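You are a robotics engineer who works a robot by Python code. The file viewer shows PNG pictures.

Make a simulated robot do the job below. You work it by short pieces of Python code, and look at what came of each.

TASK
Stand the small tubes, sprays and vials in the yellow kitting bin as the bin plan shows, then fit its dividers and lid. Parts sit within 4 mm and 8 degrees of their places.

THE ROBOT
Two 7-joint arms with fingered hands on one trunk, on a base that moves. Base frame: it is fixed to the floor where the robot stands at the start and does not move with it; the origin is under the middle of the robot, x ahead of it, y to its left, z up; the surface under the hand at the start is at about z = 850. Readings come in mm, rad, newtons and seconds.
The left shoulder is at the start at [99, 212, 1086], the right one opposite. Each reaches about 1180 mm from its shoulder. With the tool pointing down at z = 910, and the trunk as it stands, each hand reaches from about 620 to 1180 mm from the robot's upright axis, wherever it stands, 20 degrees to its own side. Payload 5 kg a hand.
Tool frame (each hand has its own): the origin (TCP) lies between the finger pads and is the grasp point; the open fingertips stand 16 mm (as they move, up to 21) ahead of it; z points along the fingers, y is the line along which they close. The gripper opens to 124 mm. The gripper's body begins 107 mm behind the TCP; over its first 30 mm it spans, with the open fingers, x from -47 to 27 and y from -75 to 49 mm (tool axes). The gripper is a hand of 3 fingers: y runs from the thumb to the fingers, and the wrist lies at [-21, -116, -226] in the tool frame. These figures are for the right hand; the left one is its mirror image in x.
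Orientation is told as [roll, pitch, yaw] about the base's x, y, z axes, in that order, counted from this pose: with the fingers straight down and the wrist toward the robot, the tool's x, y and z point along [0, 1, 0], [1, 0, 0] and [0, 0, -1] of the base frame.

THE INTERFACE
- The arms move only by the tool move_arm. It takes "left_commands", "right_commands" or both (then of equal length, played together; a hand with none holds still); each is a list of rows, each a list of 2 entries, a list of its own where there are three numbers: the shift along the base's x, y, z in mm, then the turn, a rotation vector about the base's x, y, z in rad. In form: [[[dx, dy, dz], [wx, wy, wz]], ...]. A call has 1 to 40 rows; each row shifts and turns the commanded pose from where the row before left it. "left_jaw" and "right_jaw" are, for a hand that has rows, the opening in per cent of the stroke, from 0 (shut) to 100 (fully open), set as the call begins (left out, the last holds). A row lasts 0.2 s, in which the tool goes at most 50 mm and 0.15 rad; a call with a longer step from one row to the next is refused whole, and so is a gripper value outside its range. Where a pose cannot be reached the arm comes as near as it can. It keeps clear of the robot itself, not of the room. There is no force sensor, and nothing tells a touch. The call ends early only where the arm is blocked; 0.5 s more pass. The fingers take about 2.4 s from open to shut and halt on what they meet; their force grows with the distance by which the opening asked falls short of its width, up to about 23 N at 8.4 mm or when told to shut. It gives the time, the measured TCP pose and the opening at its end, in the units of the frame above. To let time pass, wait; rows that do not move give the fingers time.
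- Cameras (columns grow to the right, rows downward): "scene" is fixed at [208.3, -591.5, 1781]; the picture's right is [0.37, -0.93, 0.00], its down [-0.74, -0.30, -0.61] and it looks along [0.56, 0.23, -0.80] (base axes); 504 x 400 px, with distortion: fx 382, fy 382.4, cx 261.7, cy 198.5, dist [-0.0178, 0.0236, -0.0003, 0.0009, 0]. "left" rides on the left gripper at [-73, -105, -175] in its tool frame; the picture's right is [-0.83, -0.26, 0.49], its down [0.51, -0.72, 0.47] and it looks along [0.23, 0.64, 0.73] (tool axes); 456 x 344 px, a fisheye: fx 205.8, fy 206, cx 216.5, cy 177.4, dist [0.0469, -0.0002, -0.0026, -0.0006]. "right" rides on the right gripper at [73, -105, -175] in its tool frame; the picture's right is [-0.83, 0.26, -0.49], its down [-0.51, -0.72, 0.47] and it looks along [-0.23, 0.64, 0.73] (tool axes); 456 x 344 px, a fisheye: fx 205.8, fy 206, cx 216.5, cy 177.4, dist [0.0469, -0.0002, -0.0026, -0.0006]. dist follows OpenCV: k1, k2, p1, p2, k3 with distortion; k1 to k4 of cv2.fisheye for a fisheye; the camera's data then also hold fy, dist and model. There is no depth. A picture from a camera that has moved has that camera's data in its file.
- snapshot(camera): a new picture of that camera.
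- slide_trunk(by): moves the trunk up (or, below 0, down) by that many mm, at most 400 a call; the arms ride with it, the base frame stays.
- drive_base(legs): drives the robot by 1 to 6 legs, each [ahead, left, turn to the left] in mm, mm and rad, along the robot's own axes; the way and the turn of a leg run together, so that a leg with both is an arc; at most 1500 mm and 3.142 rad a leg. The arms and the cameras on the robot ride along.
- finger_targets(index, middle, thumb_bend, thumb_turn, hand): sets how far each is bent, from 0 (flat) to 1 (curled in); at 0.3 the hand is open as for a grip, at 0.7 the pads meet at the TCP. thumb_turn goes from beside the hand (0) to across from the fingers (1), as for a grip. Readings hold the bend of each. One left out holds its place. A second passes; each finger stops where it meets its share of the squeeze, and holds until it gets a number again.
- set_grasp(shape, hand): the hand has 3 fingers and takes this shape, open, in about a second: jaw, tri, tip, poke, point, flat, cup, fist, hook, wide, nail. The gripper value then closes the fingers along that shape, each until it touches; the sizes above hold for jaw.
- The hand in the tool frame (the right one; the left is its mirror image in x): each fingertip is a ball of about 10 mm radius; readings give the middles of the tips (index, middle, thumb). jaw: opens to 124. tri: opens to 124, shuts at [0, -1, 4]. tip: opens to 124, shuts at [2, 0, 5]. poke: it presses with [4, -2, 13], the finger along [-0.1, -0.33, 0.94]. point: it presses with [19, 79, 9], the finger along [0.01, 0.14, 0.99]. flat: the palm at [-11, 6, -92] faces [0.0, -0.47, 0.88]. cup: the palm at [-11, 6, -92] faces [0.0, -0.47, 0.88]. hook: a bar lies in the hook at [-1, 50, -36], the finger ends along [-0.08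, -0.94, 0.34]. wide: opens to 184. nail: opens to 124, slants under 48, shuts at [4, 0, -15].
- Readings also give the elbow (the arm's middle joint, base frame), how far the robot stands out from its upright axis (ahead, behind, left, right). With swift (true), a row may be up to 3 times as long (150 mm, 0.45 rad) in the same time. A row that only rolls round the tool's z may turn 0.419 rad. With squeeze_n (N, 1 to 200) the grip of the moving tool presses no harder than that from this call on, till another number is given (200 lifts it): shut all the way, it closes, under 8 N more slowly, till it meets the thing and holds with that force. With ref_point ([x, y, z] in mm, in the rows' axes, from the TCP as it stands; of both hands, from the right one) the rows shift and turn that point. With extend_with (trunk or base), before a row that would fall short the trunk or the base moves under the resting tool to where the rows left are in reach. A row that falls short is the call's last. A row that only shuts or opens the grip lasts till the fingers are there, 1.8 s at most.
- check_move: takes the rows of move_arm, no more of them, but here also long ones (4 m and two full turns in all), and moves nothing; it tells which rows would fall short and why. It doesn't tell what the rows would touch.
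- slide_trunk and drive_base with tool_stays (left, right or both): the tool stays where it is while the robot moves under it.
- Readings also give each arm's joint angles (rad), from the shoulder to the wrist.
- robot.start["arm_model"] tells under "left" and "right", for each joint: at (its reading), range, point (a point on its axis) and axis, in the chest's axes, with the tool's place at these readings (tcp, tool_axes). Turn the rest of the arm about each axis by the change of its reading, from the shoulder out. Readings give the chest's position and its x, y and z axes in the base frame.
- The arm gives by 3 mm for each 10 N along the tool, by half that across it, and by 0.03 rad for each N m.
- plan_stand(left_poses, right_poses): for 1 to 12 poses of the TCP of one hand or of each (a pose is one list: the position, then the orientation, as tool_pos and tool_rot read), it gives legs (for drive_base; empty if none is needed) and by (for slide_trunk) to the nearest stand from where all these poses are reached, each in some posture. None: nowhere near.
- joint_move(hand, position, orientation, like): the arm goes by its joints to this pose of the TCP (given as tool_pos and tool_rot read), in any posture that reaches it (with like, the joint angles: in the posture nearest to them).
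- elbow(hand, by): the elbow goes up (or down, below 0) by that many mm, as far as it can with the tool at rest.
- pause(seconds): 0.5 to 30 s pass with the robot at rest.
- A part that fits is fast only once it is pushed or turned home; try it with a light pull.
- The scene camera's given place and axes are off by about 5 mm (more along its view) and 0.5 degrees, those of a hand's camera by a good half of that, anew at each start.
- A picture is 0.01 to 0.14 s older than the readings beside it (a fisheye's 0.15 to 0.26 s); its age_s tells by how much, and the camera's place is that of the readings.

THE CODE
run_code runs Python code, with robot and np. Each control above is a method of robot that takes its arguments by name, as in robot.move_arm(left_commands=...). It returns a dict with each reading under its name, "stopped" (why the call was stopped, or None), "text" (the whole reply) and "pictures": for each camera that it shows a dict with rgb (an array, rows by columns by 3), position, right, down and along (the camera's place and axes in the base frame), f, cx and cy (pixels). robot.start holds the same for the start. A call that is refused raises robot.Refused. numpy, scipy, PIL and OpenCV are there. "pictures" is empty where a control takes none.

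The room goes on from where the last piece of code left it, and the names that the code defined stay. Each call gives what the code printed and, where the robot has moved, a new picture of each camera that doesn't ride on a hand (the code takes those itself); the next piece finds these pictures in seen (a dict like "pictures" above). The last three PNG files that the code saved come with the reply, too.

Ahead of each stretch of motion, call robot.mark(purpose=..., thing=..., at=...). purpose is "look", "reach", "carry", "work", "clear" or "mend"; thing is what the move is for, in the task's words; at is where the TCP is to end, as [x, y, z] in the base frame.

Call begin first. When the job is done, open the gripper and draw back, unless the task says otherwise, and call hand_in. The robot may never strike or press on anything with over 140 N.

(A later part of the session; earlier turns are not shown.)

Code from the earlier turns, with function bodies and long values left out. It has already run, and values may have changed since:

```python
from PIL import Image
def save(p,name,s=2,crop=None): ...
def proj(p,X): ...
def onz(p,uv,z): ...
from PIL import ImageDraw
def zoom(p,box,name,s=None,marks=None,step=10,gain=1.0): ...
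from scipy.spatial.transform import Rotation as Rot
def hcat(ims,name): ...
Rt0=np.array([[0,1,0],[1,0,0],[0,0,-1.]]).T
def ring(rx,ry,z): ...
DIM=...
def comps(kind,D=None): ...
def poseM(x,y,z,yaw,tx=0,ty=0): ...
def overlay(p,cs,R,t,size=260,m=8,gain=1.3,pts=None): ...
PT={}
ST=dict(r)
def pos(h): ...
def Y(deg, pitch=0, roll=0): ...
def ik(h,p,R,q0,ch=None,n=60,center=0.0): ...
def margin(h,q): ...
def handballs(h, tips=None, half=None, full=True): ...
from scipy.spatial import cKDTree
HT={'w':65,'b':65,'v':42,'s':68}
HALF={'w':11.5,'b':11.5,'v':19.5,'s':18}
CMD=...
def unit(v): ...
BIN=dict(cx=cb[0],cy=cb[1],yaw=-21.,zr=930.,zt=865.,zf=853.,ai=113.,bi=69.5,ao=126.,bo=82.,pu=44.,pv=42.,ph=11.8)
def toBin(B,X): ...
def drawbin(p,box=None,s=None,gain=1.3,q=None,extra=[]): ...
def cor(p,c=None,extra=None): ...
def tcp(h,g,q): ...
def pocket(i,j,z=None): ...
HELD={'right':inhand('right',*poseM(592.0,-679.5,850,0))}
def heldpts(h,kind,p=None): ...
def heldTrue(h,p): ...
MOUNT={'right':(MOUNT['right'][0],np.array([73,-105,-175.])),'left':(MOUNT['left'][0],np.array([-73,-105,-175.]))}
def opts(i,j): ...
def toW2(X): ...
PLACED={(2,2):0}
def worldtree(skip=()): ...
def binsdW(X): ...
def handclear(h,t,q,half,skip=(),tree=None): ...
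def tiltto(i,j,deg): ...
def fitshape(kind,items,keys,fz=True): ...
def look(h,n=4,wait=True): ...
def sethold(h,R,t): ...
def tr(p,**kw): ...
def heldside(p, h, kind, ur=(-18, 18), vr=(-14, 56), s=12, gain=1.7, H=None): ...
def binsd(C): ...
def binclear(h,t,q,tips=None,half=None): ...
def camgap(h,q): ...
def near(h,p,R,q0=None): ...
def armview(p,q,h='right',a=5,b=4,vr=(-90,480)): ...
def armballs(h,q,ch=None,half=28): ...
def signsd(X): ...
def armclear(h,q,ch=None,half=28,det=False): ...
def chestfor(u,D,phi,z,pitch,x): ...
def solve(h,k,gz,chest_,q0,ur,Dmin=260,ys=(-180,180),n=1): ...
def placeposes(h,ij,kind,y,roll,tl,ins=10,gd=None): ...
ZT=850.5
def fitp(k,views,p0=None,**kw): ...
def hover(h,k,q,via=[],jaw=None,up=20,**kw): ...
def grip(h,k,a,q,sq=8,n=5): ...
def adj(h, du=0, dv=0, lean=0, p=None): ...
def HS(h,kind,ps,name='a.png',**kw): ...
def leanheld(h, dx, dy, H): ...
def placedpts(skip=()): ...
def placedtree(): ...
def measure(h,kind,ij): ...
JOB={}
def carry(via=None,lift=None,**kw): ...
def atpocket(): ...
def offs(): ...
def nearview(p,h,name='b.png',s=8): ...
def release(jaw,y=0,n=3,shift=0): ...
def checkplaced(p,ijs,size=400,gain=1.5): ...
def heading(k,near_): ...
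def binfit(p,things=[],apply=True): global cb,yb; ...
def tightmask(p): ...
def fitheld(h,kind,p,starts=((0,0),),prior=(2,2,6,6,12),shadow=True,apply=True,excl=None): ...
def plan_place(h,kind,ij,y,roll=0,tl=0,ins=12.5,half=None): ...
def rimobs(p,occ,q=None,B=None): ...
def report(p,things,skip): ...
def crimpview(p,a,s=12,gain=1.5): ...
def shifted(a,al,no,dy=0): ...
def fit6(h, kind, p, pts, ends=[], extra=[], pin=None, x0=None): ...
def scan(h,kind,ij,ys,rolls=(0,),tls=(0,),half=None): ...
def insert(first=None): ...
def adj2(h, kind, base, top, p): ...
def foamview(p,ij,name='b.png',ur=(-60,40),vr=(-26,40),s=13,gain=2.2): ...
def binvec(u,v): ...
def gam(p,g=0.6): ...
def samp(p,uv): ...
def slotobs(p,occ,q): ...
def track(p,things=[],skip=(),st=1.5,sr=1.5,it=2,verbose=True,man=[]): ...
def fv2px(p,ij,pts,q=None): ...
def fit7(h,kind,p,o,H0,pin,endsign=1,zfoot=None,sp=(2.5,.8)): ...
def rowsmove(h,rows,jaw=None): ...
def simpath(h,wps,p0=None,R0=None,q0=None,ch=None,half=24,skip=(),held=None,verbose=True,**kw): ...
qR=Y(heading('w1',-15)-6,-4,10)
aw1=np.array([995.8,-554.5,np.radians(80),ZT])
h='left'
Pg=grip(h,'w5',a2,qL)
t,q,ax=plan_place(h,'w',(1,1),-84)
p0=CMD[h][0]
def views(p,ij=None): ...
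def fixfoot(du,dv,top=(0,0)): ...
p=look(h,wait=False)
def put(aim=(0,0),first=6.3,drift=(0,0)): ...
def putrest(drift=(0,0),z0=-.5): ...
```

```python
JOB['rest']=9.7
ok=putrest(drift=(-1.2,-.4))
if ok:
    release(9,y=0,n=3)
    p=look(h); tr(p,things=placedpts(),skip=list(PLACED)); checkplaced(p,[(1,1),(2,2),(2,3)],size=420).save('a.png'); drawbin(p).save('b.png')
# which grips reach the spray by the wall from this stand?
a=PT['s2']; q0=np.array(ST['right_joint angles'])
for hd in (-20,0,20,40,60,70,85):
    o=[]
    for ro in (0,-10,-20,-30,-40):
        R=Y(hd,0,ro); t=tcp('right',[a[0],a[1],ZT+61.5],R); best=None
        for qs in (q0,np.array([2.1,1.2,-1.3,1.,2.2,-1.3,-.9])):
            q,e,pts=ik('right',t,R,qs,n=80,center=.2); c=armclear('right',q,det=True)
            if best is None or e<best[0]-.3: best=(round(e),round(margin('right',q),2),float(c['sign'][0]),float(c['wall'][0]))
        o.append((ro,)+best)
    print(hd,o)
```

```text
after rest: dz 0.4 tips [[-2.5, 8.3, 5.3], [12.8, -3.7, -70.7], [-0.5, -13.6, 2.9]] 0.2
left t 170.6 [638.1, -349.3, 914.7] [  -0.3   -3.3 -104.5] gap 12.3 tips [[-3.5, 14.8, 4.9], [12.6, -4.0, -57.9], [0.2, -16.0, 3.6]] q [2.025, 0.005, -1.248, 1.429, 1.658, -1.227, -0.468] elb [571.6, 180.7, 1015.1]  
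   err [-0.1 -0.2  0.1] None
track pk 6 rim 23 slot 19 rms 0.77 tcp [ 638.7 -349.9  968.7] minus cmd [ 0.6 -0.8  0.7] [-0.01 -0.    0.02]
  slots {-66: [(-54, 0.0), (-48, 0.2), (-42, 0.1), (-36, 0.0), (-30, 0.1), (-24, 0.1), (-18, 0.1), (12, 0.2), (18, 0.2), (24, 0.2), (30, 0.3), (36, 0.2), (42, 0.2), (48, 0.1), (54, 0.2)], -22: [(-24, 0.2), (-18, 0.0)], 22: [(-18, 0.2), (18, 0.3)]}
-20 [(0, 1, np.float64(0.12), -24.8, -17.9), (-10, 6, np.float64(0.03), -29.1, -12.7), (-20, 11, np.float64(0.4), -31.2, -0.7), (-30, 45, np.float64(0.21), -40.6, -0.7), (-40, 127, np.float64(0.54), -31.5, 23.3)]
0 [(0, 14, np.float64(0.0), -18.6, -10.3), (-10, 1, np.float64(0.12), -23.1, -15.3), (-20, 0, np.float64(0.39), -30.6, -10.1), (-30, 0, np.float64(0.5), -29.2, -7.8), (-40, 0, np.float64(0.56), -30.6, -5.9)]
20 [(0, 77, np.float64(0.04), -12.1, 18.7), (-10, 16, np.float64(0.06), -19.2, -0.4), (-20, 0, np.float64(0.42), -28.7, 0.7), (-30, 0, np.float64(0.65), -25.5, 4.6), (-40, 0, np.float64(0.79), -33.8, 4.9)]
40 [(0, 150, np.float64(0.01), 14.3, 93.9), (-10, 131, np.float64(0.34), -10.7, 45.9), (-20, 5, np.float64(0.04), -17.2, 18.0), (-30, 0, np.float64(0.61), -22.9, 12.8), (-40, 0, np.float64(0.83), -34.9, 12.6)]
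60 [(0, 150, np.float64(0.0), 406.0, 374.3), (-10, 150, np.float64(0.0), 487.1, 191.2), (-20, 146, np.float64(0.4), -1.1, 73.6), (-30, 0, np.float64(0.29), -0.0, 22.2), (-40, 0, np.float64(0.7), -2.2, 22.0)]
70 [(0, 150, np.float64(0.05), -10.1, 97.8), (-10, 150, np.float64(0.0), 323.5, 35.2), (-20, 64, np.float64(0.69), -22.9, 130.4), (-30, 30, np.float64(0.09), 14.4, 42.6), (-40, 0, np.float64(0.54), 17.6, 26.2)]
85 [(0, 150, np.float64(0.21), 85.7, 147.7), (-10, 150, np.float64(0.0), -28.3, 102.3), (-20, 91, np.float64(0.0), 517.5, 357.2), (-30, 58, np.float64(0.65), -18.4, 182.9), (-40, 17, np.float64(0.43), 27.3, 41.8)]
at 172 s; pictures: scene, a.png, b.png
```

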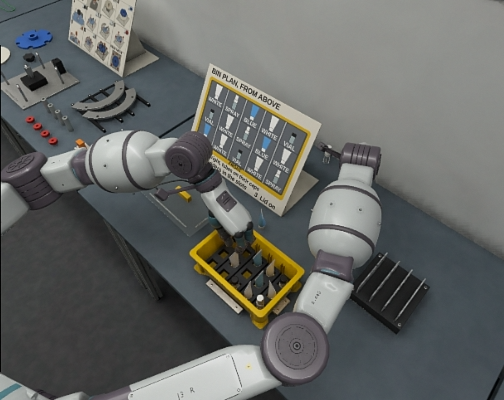

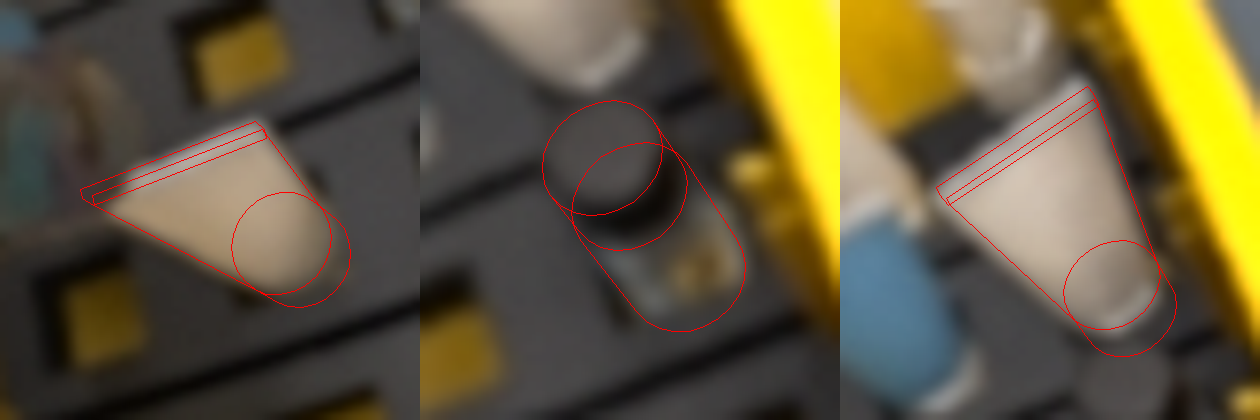

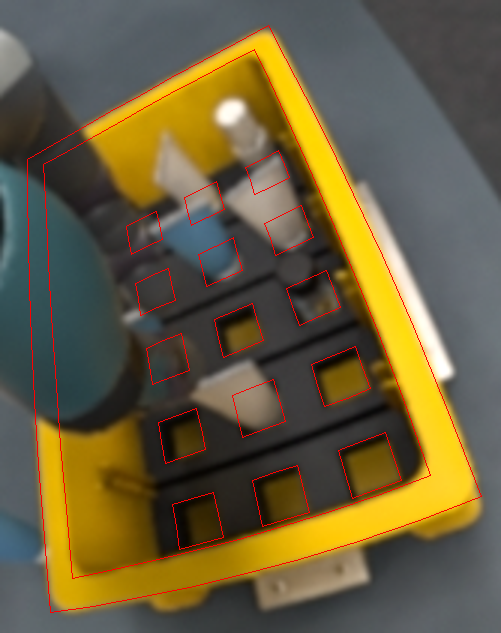

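```python
def visible(h,t,q,ij,pts):
    c=t+q.as_matrix()@Rt0@MOUNT[h][1]; P=pocket(*ij,BIN['zt']+1)+np.array([binvec(u,v) for u in(-9,0,9) for v in(-9,0,9)]); tree=cKDTree(pts); n=0
    for X in P:
        L=X+(c-X)*np.linspace(.02,.75,120)[:,None]; b=toBin(BIN,L); low=b[:,2]<932
        wall=(low&((np.abs(b[:,0])>BIN['ai'])|(np.abs(b[:,1])>BIN['bi']))).any(); n+=not(wall or tree.query(L)[0].min()<2.2)
    return n
def scan2(h,kind,ij,others,ys,rolls,tl=0,gd=None):
    P0=dict(PLACED); PLACED.update({o:0 for o in others}); tree=placedtree(); pts=tree.data; PLACED.clear(); PLACED.update(P0); hf=HALF[kind]+3
    print(h,kind,ij,'tl',tl,'(yaw: bin/parts/vis)')
    for roll in rolls:
        o=[]
        for y in ys:
            t,q=placeposes(h,ij,kind,y,roll,tl,ins=12,gd=gd); C,Rr=handballs(h,half=hf); X=C@(q.as_matrix()@Rt0).T+t
            o.append('%4d:%3.0f/%3.0f/%d'%(y,binclear(h,t,q,half=hf)[0],min(99,(tree.query(X)[0]-Rr).min()),visible(h,t+[0,0,15],q,ij,pts)))
        print('  %3d'%roll,' '.join(o))
allc1=[(0,1),(2,1),(1,2)]
scan2('right','v',(1,0),allc1,(-20,-10,0,10,20,160,180),(-20,-10,0,10,20,40))
scan2('left','v',(1,0),allc1,(-20,-10,0,10,20,-160,180),(-20,-10,0,10,20,40))
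scan2('right','w',(0,0),allc1+[(1,0)],(-60,-45,-30,0,20,45,70,90,120,135,150),(-35,-20,-10,0,10,20,35))
scan2('left','w',(0,0),allc1+[(1,0)],(-135,-110,-90,-60,-45,-30,0,20,45,70),(-35,-20,-10,0,10,20,35))
scan2('right','w',(2,0),allc1+[(1,0)],(-60,-45,-30,0,20,30,45,60,90,120,135,150),(-35,-20,-10,0,10,20,35))
scan2('left','w',(2,0),allc1+[(1,0)],(-150,-135,-120,-90,-45,0,30,45,60),(-35,-20,-10,0,10,20,35))
```

```text
right v (1, 0) tl 0 (yaw: bin/parts/vis)
  -20  -20:-11/ 22/0  -10: -8/ 26/0    0: -6/ 29/0   10:-11/ 28/0   20:-16/ 25/3  160:  5/  7/5  180: 12/ 13/7
  -10  -20: -5/ 20/0  -10: -0/ 25/0    0:  2/ 29/0   10: -4/ 28/3   20:-10/ 24/9  160:  6/ 11/9  180: 12/ 19/9
    0  -20:  1/ 15/3  -10:  6/ 21/3    0: 10/ 25/6   10:  3/ 25/9   20: -3/ 20/9  160:  1/ 15/9  180:  4/ 25/9
   10  -20:  5/ 10/6  -10:  8/ 15/9    0: 11/ 18/9   10:  7/ 18/9   20:  3/ 16/9  160: -4/ 19/9  180: -3/ 28/9
   20  -20:  5/  5/9  -10:  8/  8/9    0: 11/ 10/9   10:  7/ 10/9   20:  4/ 10/9  160:-11/ 22/9  180: -8/ 29/9
   40  -20:  4/ -6/9  -10:  8/ -7/9    0: 11/ -7/9   10:  7/ -7/9   20:  4/ -8/9  160:-25/ 23/9  180:-19/ 29/9
left v (1, 0) tl 0 (yaw: bin/parts/vis)
  -20  -20:-11/ 20/9  -10: -8/ 24/9    0: -8/ 28/9   10: -8/ 28/9   20:-11/ 25/9 -160:  5/  7/9  180: 11/ 10/9
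  -10  -20: -5/ 16/9  -10: -2/ 21/9    0: -3/ 27/9   10: -3/ 28/9   20: -4/ 24/9 -160:  5/ 15/6  180: 11/ 19/9
    0  -20:  1/ 11/9  -10:  6/ 16/9    0:  4/ 22/9   10:  2/ 25/9   20:  1/ 20/9 -160:  1/ 22/3  180: 10/ 25/6
   10  -20:  5/  6/9  -10:  8/ 10/9    0: 12/ 16/9   10:  9/ 21/9   20:  6/ 16/9 -160: -5/ 25/0  180:  2/ 28/0
   20  -20:  5/  1/9  -10:  8/  4/9    0: 12/  9/7   10:  9/ 15/7   20:  5/ 10/5 -160:-11/ 26/0  180: -6/ 29/0
   40  -20:  4/ -4/0  -10:  8/ -7/0    0: 12/ -6/2   10:  9/ -1/4   20:  5/ -2/0 -160:-24/ 25/0  180:-22/ 29/0
right w (0, 0) tl 0 (yaw: bin/parts/vis)
  -35  -60:-15/ 14/0  -45:-15/ 17/0  -30:-16/ 17/0    0:-12/ 15/0   20:-11/ 15/0   45:-17/ 17/6   70:-18/ 12/6   90:-14/  5/9  120: -3/ -1/4  135:  3/  1/4  150: -0/  6/0
  -20  -60:-12/ 13/0  -45:-10/ 18/0  -30:-11/ 17/0    0:-11/ 15/0   20: -7/ 15/3   45:-11/ 17/8   70:-14/  9/9   90:-12/  4/9  120: -5/  4/7  135:  1/  7/3  150: -3/ 12/3
  -10  -60:-10/ 11/0  -45: -8/ 17/0  -30: -9/ 17/0    0:-10/ 15/3   20: -7/ 16/9   45: -9/ 16/9   70:-12/  8/9   90:-12/  4/9  120: -6/  6/6  135: -1/ 10/5  150: -4/ 15/6
    0  -60: -8/  9/0  -45: -5/ 15/0  -30: -8/ 17/3    0:-10/ 15/6   20: -8/ 16/9   45: -6/ 13/9   70:-11/  6/9   90:-12/  4/9  120: -8/  9/7  135: -4/ 13/7  150: -6/ 15/9
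   10  -60: -6/  7/3  -45: -2/ 12/3  -30: -6/ 17/6    0:-10/ 15/9   20: -9/ 16/9   45: -5/ 10/9   70:-10/  4/9   90:-12/  4/9  120: -9/ 11/9  135: -6/ 16/9  150: -8/ 15/9
   20  -60: -4/  4/6  -45:  1/  9/6  -30: -5/ 15/9    0:-10/ 15/9   20:-10/ 16/9   45: -8/  7/9   70: -9/  3/9   90:-12/  4/9  120:-11/ 13/9  135: -9/ 17/9  150:-10/ 15/6
   35  -60: -2/  0/9  -45:  4/  4/9  -30: -2/  9/9    0:-12/ 14/9   20:-12/ 10/9   45:-12/  1/9   70: -8/ -0/9   90:-12/  5/9  120:-14/ 14/6  135:-12/ 17/3  150:-13/ 16/3
left w (0, 0) tl 0 (yaw: bin/parts/vis)
  -35 -135:-12/  4/3 -110: -9/ -0/6  -90:-12/  3/3  -60:-15/ 13/3  -45:-14/ 16/3  -30:-12/ 17/6    0:-12/ 15/9   20: -8/ 15/9   45:-12/ 17/9   70:-14/ 12/9
  -20 -135: -8/  9/6 -110: -8/  2/6  -90:-11/  2/3  -60:-12/ 11/6  -45:-10/ 16/9  -30: -9/ 17/9    0:-10/ 15/9   20: -7/ 15/9   45: -9/ 17/9   70:-12/  9/9
  -10 -135: -6/ 12/3 -110: -8/  4/3  -90:-11/  2/3  -60:-10/  9/9  -45: -7/ 14/9  -30: -8/ 17/9    0:-10/ 15/9   20: -8/ 16/9   45: -6/ 16/9   70:-11/  8/9
    0 -135: -4/ 15/0 -110: -9/  6/0  -90:-10/  2/3  -60: -8/  7/9  -45: -4/ 12/9  -30: -6/ 17/9    0:-10/ 15/9   20: -9/ 16/9   45: -5/ 13/7   70:-10/  6/8
   10 -135: -7/ 17/0 -110:-11/  7/0  -90:-11/  2/3  -60: -6/  4/9  -45: -2/  9/9  -30: -5/ 15/9    0:-10/ 15/9   20:-10/ 16/8   45: -8/ 10/5   70: -9/  4/8
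   20 -135:-10/ 18/0 -110:-12/  9/0  -90:-11/  3/0  -60: -4/  2/9  -45:  1/  6/8  -30: -3/ 12/9    0:-11/ 15/9   20:-12/ 16/7   45:-10/  7/3   70: -8/  3/6
   35 -135:-14/ 17/0 -110:-15/ 11/0  -90:-12/  3/0  -60: -2/ -2/4  -45:  4/ -0/6  -30: -1/  6/8    0:-12/ 15/3   20:-16/ 10/4   45:-15/  1/4   70:-11/ -0/0
right w (2, 0) tl 0 (yaw: bin/parts/vis)
  -35  -60:-15/ 18/0  -45:-14/ 17/0  -30:-11/ 15/0    0:-10/ 13/0   20:-13/ 14/0   30:-14/ 16/0   45:-17/ 18/0   60:-18/ 19/0   90:-14/ 10/0  120:-12/  7/0  135:-15/  8/0  150:-16/ 10/0
  -20  -60:-12/ 16/0  -45:-10/ 18/0  -30: -6/ 15/0    0:-10/ 13/0   20:-11/ 15/0   30:-10/ 16/0   45:-11/ 19/0   60:-13/ 17/0   90:-12/ 11/0  120: -7/ 11/7  135:-10/ 13/4  150:-11/ 16/5
  -10  -60:-10/ 15/0  -45: -7/ 18/0  -30: -4/ 15/0    0: -9/ 13/1   20: -9/ 15/0   30: -8/ 16/0   45: -9/ 19/0   60:-11/ 16/0   90:-12/ 12/3  120: -6/ 13/9  135: -8/ 16/9  150: -9/ 17/9
    0  -60: -8/ 14/0  -45: -4/ 18/0  -30: -6/ 15/3    0: -9/ 13/2   20: -8/ 15/3   30: -6/ 16/3   45: -6/ 18/3   60: -9/ 15/3   90:-12/ 12/9  120: -8/ 15/9  135: -5/ 18/9  150: -8/ 17/9
   10  -60: -6/ 13/3  -45: -6/ 16/3  -30: -8/ 15/6    0: -9/ 14/6   20: -7/ 15/3   30: -4/ 16/3   45: -4/ 16/6   60: -8/ 13/6   90:-12/ 12/9  120: -9/ 16/9  135: -6/ 19/9  150: -6/ 17/9
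   20  -60: -5/ 11/6  -45: -8/ 14/6  -30:-10/ 15/6    0:-10/ 14/6   20: -6/ 15/6   30: -3/ 16/6   45: -1/ 13/9   60: -6/ 11/9   90:-12/ 11/9  120:-11/ 17/9  135: -9/ 19/9  150: -6/ 16/9
   35  -60:-11/  8/6  -45:-12/  9/3  -30:-13/ 12/3    0:-10/ 14/6   20: -4/ 13/6   30: -0/ 10/9   45:  2/  8/9   60: -4/  7/9   90:-12/ 10/9  120:-14/ 19/9  135:-12/ 18/9  150:-11/ 16/9
left w (2, 0) tl 0 (yaw: bin/parts/vis)
  -35 -150: -2/ 12/9 -135:  4/  9/9 -120: -2/  8/9  -90:-12/  9/3  -45:-14/ 19/3    0:-10/ 14/6   30:-13/ 16/3   45:-12/ 18/3   60:-14/ 19/6
  -20 -150: -5/ 16/9 -135:  1/ 14/6 -120: -4/ 11/6  -90:-11/ 10/3  -45:-10/ 19/9    0:-10/ 14/6   30:-10/ 15/6   45: -9/ 18/9   60:-11/ 17/9
  -10 -150: -6/ 17/6 -135: -2/ 16/3 -120: -6/ 13/3  -90:-11/ 10/3  -45: -7/ 18/6    0: -9/ 14/6   30: -8/ 15/9   45: -6/ 18/9   60: -9/ 16/9
    0 -150: -8/ 17/3 -135: -5/ 18/0 -120: -8/ 14/0  -90:-10/ 10/3  -45: -4/ 16/3    0: -9/ 13/3   30: -6/ 15/9   45: -4/ 18/9   60: -8/ 15/9
   10 -150: -9/ 17/0 -135: -8/ 19/0 -120:-10/ 15/0  -90:-11/ 10/1  -45: -6/ 14/0    0: -9/ 13/3   30: -4/ 15/9   45: -1/ 16/9   60: -6/ 13/9
   20 -150:-11/ 17/0 -135:-10/ 19/0 -120:-12/ 16/0  -90:-11/  9/0  -45: -8/ 11/0    0:-10/ 13/3   30: -3/ 15/5   45:  1/ 13/4   60: -5/ 11/7
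   35 -150:-16/ 17/0 -135:-15/ 19/0 -120:-15/ 18/0  -90:-12/  8/0  -45:-12/  6/0    0:-10/ 13/0   30: -0/ 10/0   45:  3/  8/0   60: -3/  7/3
at 172 s; pictures: none, as the robot has not moved
```

```python
h='left'; a=PT['s3']; qL=Y(-75,0,0); t=tcp(h,[a[0],a[1],ZT+61.5],qL)
via=[(np.array([650,-310,1005.]),None),(np.array([830,0,1000.]),qL)]
simpath(h,via+[(t+[0,0,57],qL),(t,qL)],half=31,skip=['s3'])
scan2('right','s',(0,1),[(2,1)],(70,80,90,100,110),(-45,-40,-35,-30))
scan2('right','w',(2,1),[],(80,85,90,95,100),(10,))
p,a2,im=hover(h,'s3',qL,via=via,jaw=31,up=22,v=48); ps3=p; as3=a2; im.save('a.png'); save(p,'b.png',s=2.5)
```

```text
{'sign': (68.0, 0.97), 'wall': (335.0, 0.9), 'bin': (41.0, 0.0), 'things': (68.0, 0.97), 'placed': (48.0, 0.0), 'held': (99.0, 0.0), 'margin': (0.4, 0.0), '-err': (-0.0, 0.6)} q [ 2.04  0.43 -1.12  1.14  1.67 -1.34 -0.67] cam (63, 87) elb [ 544.  384. 1030.]
right s (0, 1) tl 0 (yaw: bin/parts/vis)
  -45   70:  9/ 11/5   80: 13/ 10/7   90: 16/  7/9  100: 13/  6/9  110: 10/  5/9
  -40   70:  9/ 12/5   80: 13/ 10/7   90: 16/  8/9  100: 13/  7/9  110: 10/  6/9
  -35   70: 10/ 13/5   80: 13/ 10/8   90: 16/  8/9  100: 13/  7/9  110:  9/  7/9
  -30   70: 10/ 12/6   80: 13/ 10/8   90: 16/  9/9  100: 13/  8/9  110:  9/  8/9
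right w (2, 1) tl 0 (yaw: bin/parts/vis)
   10   80: 12/ 16/9   85: 13/ 16/9   90: 13/ 16/9   95: 12/ 16/9  100: 11/ 16/9
clear {'things': np.float64(68.4), 'bin': np.float64(335.8), 'table': np.float64(51.5), 'wall': np.float64(334.6)}
left t 175.3 [917.8, 44.8, 938.3] [  0.1   0.2 -75.2] gap 37.6 tips [[-1.2, 27.8, 4.8], [13.1, -3.4, -57.1], [-0.4, -29.8, 3.8]] q [2.082, 0.436, -1.136, 1.134, 1.695, -1.356, -0.665] elb [547.1, 384.6, 1044.7]  
   err [-0.6  2.4  0.3] [ 0.25 -0.05 -0.23]
prior [917.2  43.1] 0.0 now [918.2  42.8] 0.0 rms 9.7
at 176 s; pictures: scene, a.png, b.png
```

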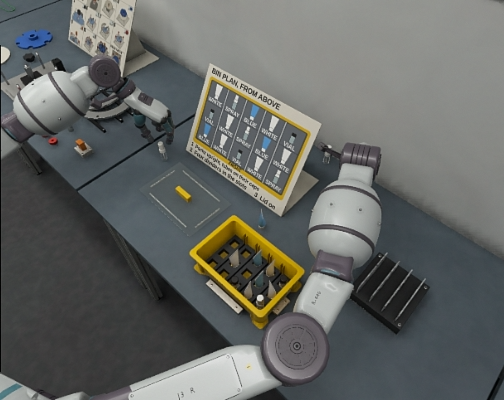

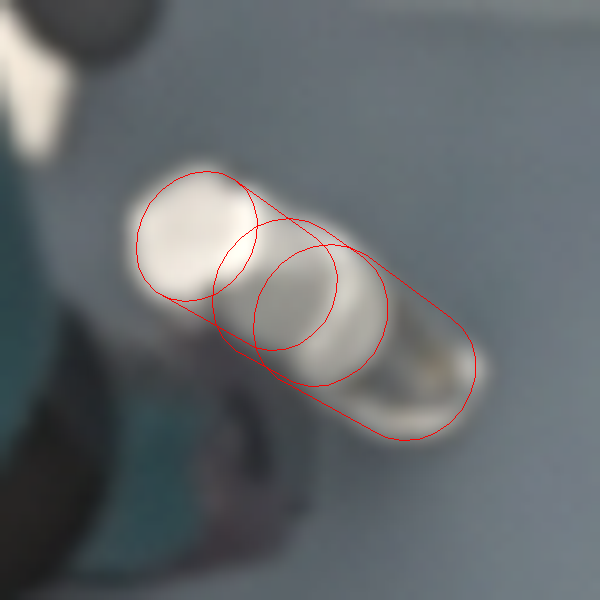

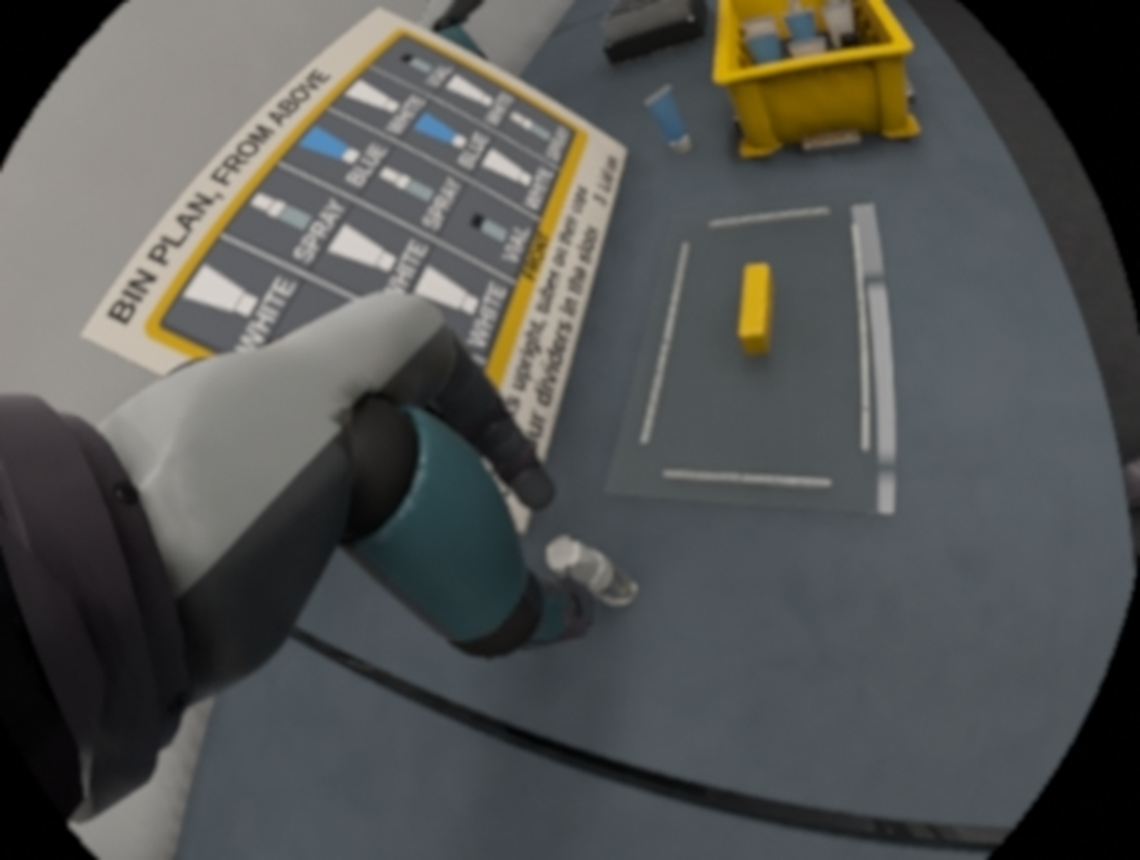

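```python
PT['s3']=as3
h='right'
robot.mark(purpose='reach',thing='white tube',at=tcp(h,[aw1[0],aw1[1],ZT+56.5],qR).tolist())
Pg=grip(h,'w1',aw1,qR)
print(HELD[h])
heldside(gam(Pg,.8),h,'w',ur=(-25,25),vr=(-30,80),s=9,gain=1.1).save('a.png')
zoom(Pg,(30,95,90,155),'b.png',s=14,step=5,gain=1.3); pw1g=Pg
```

```text
right t 178.8 [997.7, -554.5, 911.9] [ 10.2  -3.9 -17.3] gap 0.9 tips [[3.8, 10.5, 6.4], [-11.1, -4.3, -69.3], [0.2, -12.3, 2.7]] q [2.149, 0.925, -1.367, 1.011, 1.325, -0.965, 0.463] elb [417.4, -573.5, 1072.7]  
   err [1.7 1.8 1.1]
(array([[ 0.97774443, -0.11318032,  0.17665232],
       [-0.12682838, -0.98959471,  0.06794761],
       [ 0.16712387, -0.08883992, -0.98192519]]), array([-8.99814111, -4.8395313 , 59.48293211]))
at 179 s; pictures: scene, a.png, b.png
```

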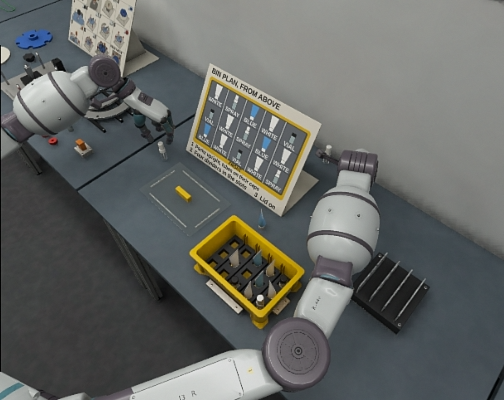

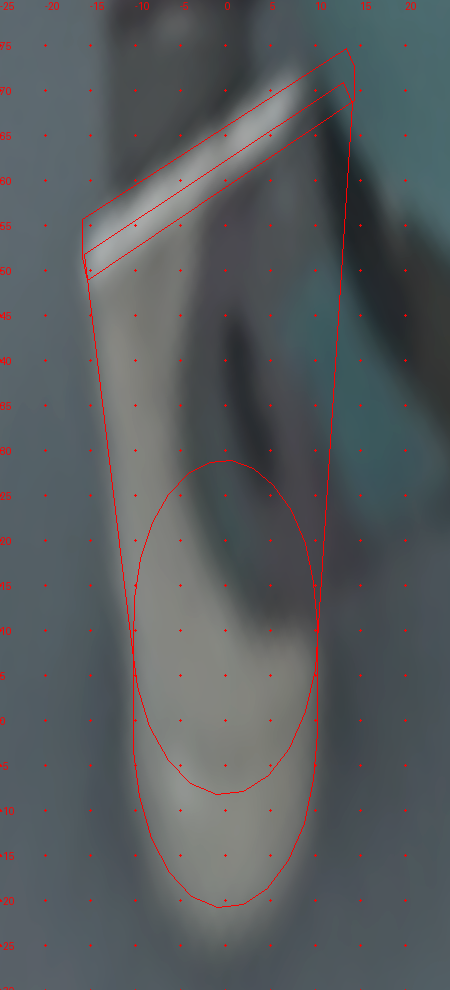

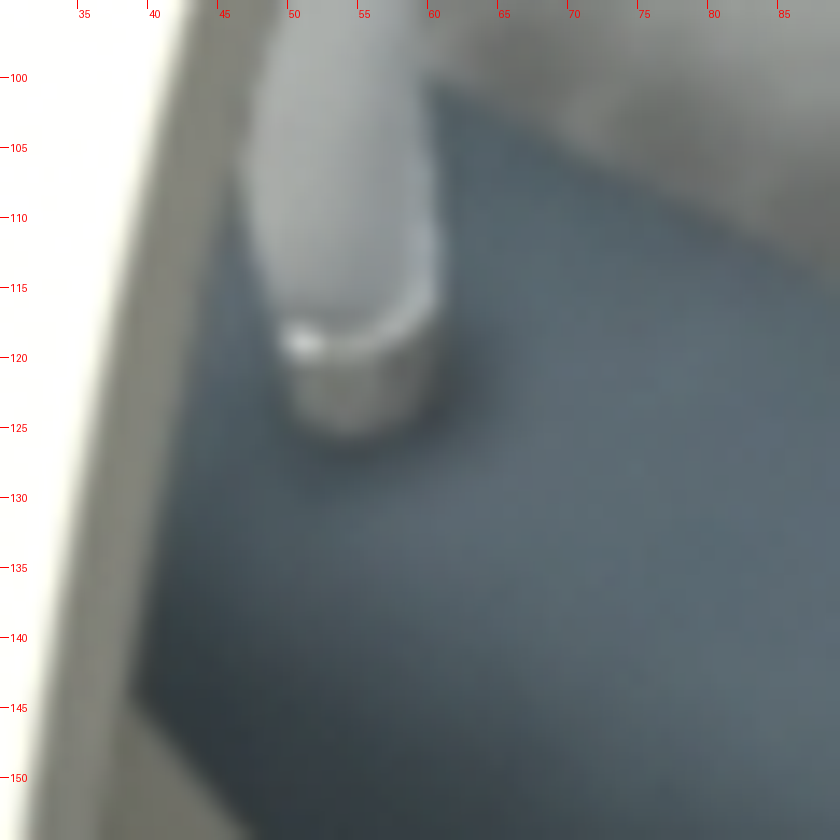

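```python
adj2(h,'w',(-.3,-3.2),(0,.8),Pg)
zoom(Pg,(20,55,130,165),'b.png',s=9,step=10,gain=1.3)
q_=cor(Pg); 
c=onz(q_,(55.3,122.6),ZT); print('w6 foot',c,toW2([c]))
print('v3 expected at',proj(q_,[[PT['v3'][0],PT['v3'][1],870]]))
overlay(Pg,comps('w'),*poseM(c[0],c[1],ZT,PT['w6'][2]),size=800,m=10,gain=1.3).save('a.png')
for uv in [(61,100.5),(75,108),(89,115)]: print('wall foot',toW2([onz(q_,uv,ZT)]))
```

```text
foot [-8.2 -6.3 59.5] grip [ 0.9 -0.7  4. ] tips mid [ 2.  -0.9  4.6]
w6 foot [1149.07254636 -293.14000846  850.5       ] [[-41.12225347  90.39573661 850.5       ]]
v3 expected at [[37.33618412 93.31987951]]
wall foot [[-85.66102137 141.86072476 850.5       ]]
wall foot [[-43.6757247  141.30926996 850.5       ]]
wall foot [[ -7.01202884 141.8469909  850.5       ]]
at 179 s; pictures: b.png, a.png
```

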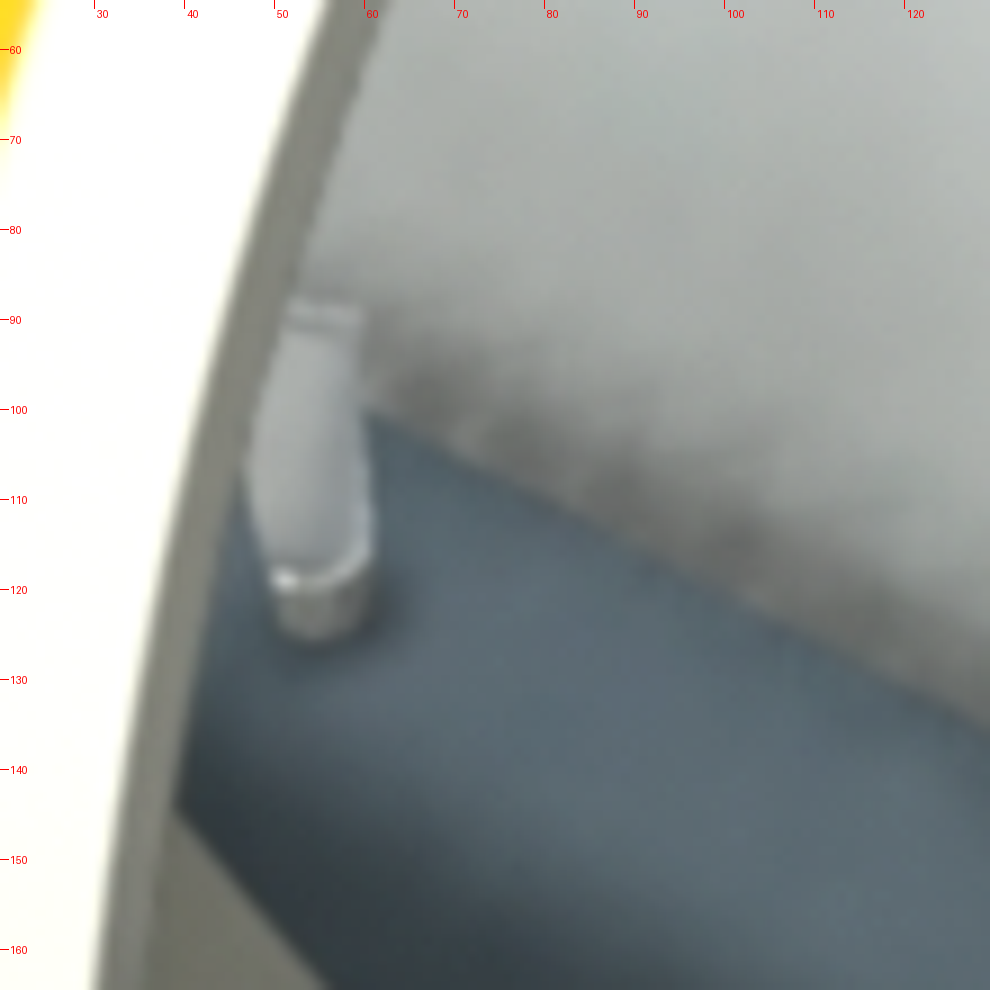

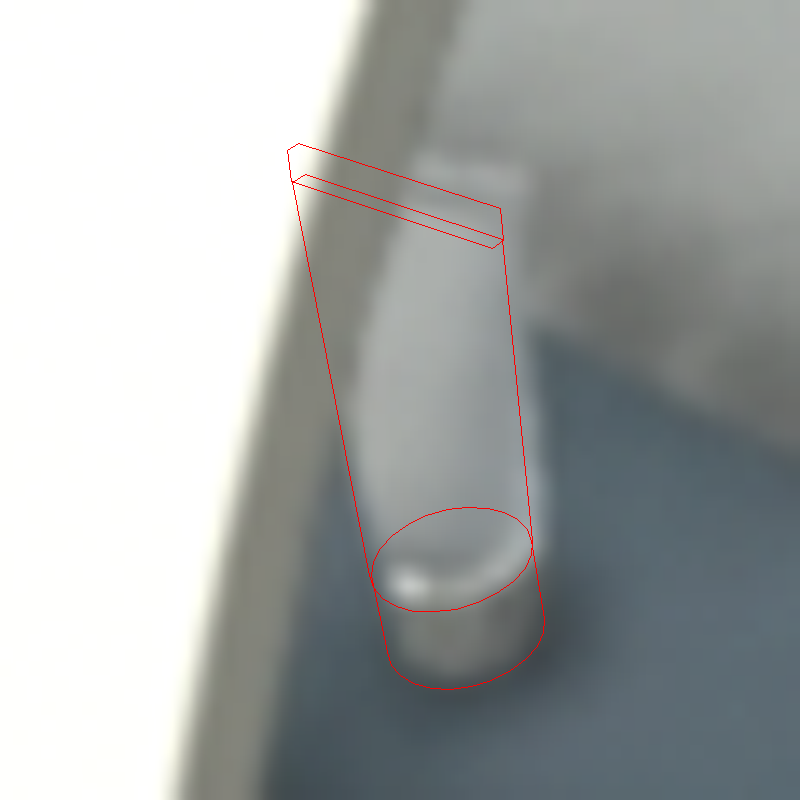

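```python
e1=onz(q_,(59.0,89.0),ZT+63.5); e0=onz(q_,(52,88.0),ZT+63.5); print(e0,e1,np.degrees(np.arctan2(*(e0-e1)[[1,0]])),toW2([e0,e1]))
t,q,ax=plan_place(h,'w',(2,1),88,roll=10); JOB['up']=15.5
p0=CMD[h][0]; via=[(p0+[0,0,45],None),(np.array([930,-570,1012.]),None)]
simpath(h,via+[(t+[0,0,98],q),(t+ax*15.5,q)],held='w',half=14)
p=carry(via=via,v=46); views(p)
```

```text
[1155.33389551 -293.10753509  914.        ] [1155.53760022 -306.08927014  914.        ] 90.89899093741887 [[-43.34548983  96.24917729 914.        ]
 [-31.25723799 100.98638197 914.        ]]
tilt 0.0 bin (np.float64(12.6), array([  1., -16.,   3.])) parts 14.3
{'sign': (53.0, 0.0), 'wall': (58.0, 0.0), 'bin': (16.0, 0.98), 'things': (55.0, 0.0), 'placed': (20.0, 0.98), 'held': (74.0, 0.56), 'margin': (0.55, 0.98), '-err': (-0.0, 0.05)} q [ 1.83  1.39 -1.05  1.96  2.14 -1.22 -0.63] cam (53, 93) elb [ 213. -676. 1060.]
right t 182.9 [603.4, -330.9, 926.6] [ 9.3 -5.7 67.3] gap 0.9 tips [[3.7, 9.2, 5.5], [-12.3, -2.6, -71.3], [0.6, -11.9, 2.3]] q [1.937, 1.401, -1.189, 1.96, 2.149, -1.187, -0.654] elb [212.5, -677.7, 1075.1]  
   err [ 2.1  0.1 -3.6] [ 0.   -0.05 -0.24]
track pk 1 rim 16 slot 12 rms 0.59 tcp [ 601.8 -331.4  927.5] minus cmd [ 0.5 -0.4 -2.7] [ 0.    0.02 -0.  ]
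  slots {-22: [(-54, -0.1), (12, -0.0), (18, 0.0), (24, -0.1), (30, 0.0)], 22: [(0, -0.7), (6, 0.1), (12, 0.0), (54, 0.0)], 66: [(0, -0.2), (6, 0.0), (12, 0.2)]}
foot off (u,v,z) [ 0.24  0.69 -2.71]
foot seen at [0.1 0.7] height 0.3 slope [ 0.53 -0.2 ] [[3.7, 9.2, 5.5], [-12.3, -2.6, -71.3], [0.6, -11.9, 2.3]]
at 183 s; pictures: scene, a.png, b.png
```

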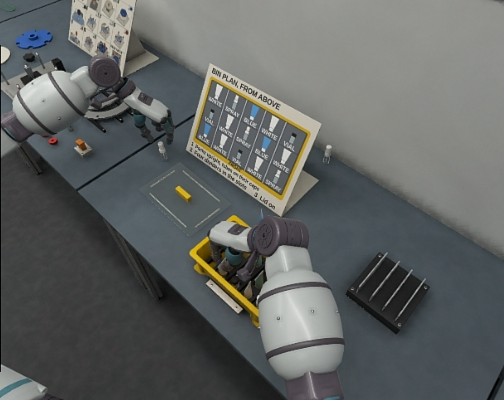

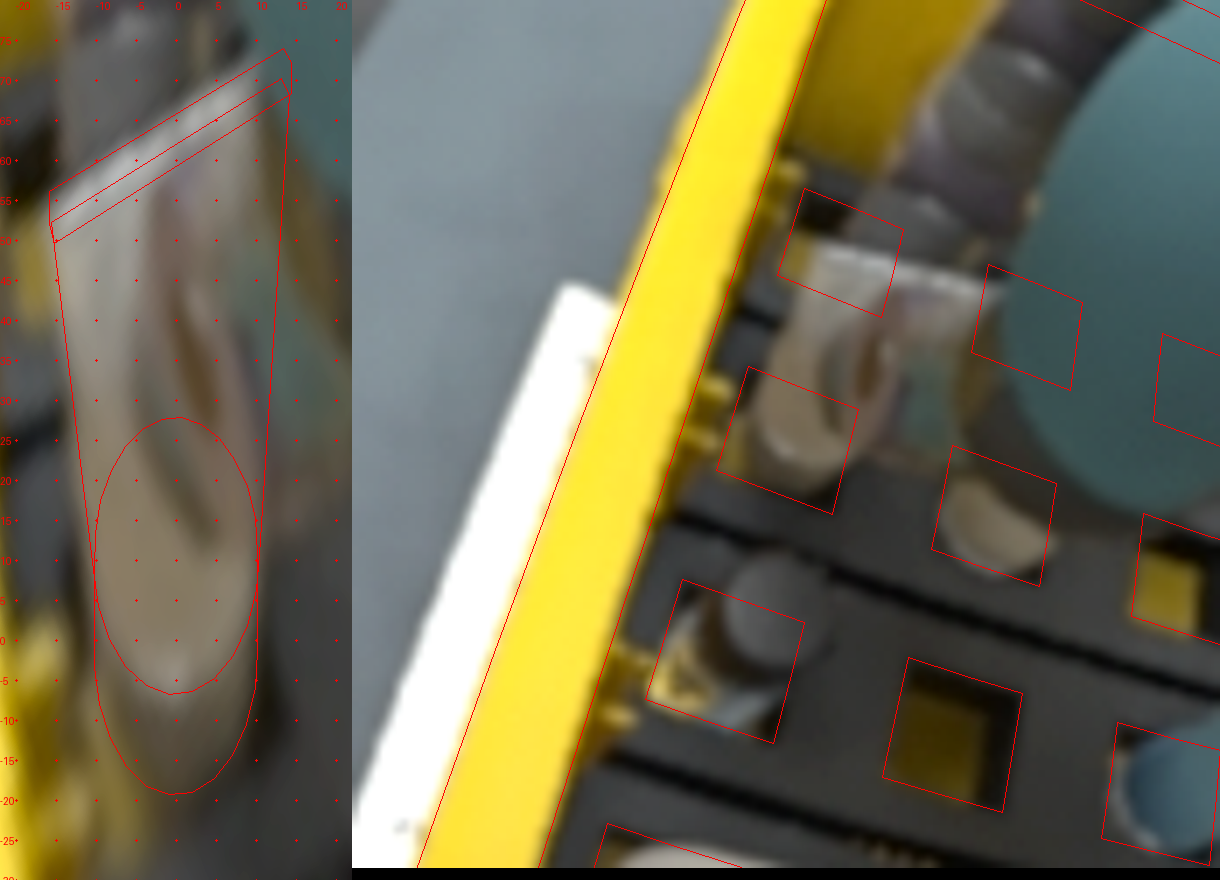

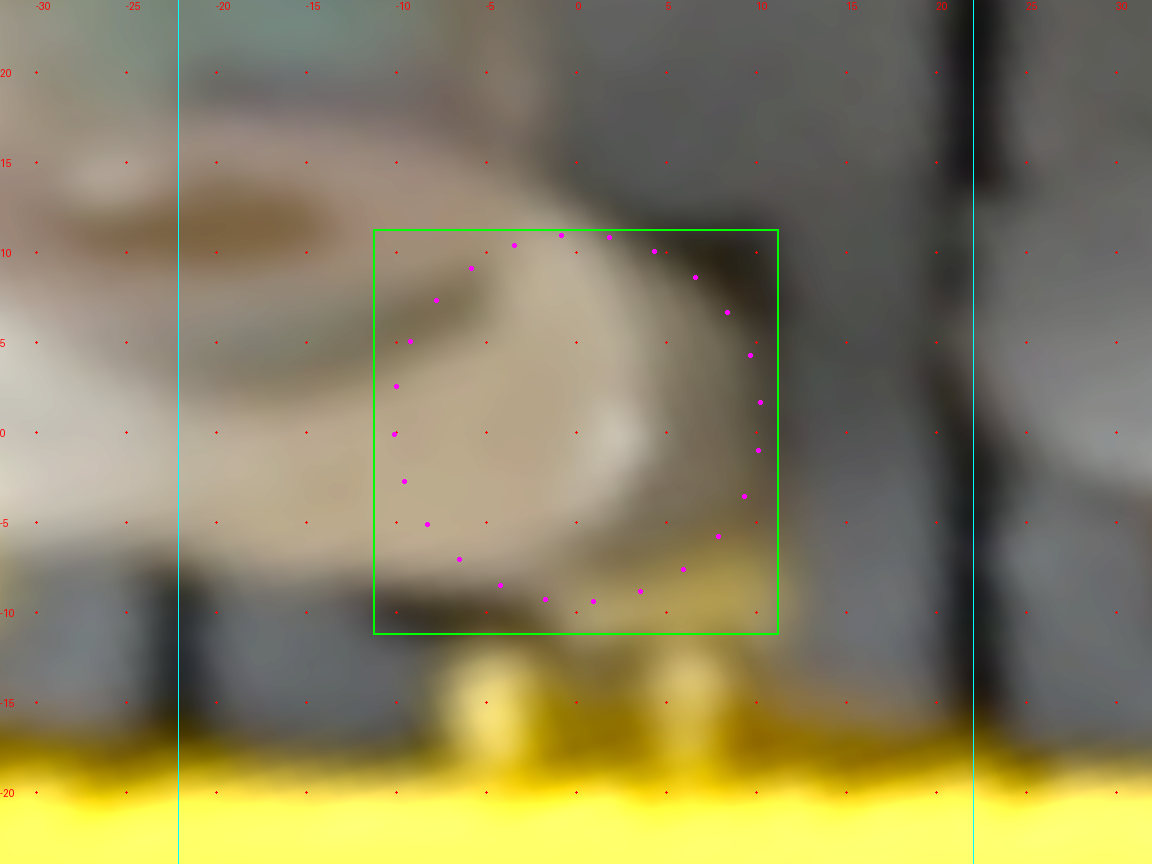

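```python
PT['w6']=np.array([1151.5,-292.,np.radians(90),ZT])
JOB['up']=12.8
ok=put(aim=(.1,-.15),first=5)
if ok:
    release(9,y=0,n=3)
    p=look(h); tr(p,things=placedpts(),skip=list(PLACED)); checkplaced(p,[(2,1),(2,2),(1,1)],size=420).save('a.png'); drawbin(p).save('b.png')
else:
    p=measure(h,'w',(2,1)); views(p)
```

```text
foot off (u,v,z) [ 0.24  0.69 -0.01]
after first: dz -0.7 was -3.3 tips [[3.7, 9.2, 5.5], [-12.3, -2.6, -71.3], [0.6, -11.9, 2.3]] 0.9
CAUGHT?
track pk 1 rim 16 slot 11 rms 0.61 tcp [ 601.1 -331.2  924.2] minus cmd [ 0.6 -0.6 -1. ] [ 0.01  0.01 -0.01]
  slots {-22: [(-54, 0.0), (-18, 0.1), (12, 0.0), (18, 0.3), (24, 0.1), (30, 0.0), (36, -0.0)], 22: [(0, -0.7), (6, 0.0), (12, -0.2), (18, -0.1)]}
foot seen at [ 1.9 -0.7] height -3.0 slope [ 0.54 -0.2 ] [[3.7, 9.2, 5.5], [-12.3, -2.6, -71.3], [0.6, -11.9, 2.3]]
at 185 s; pictures: scene, a.png, b.png
```

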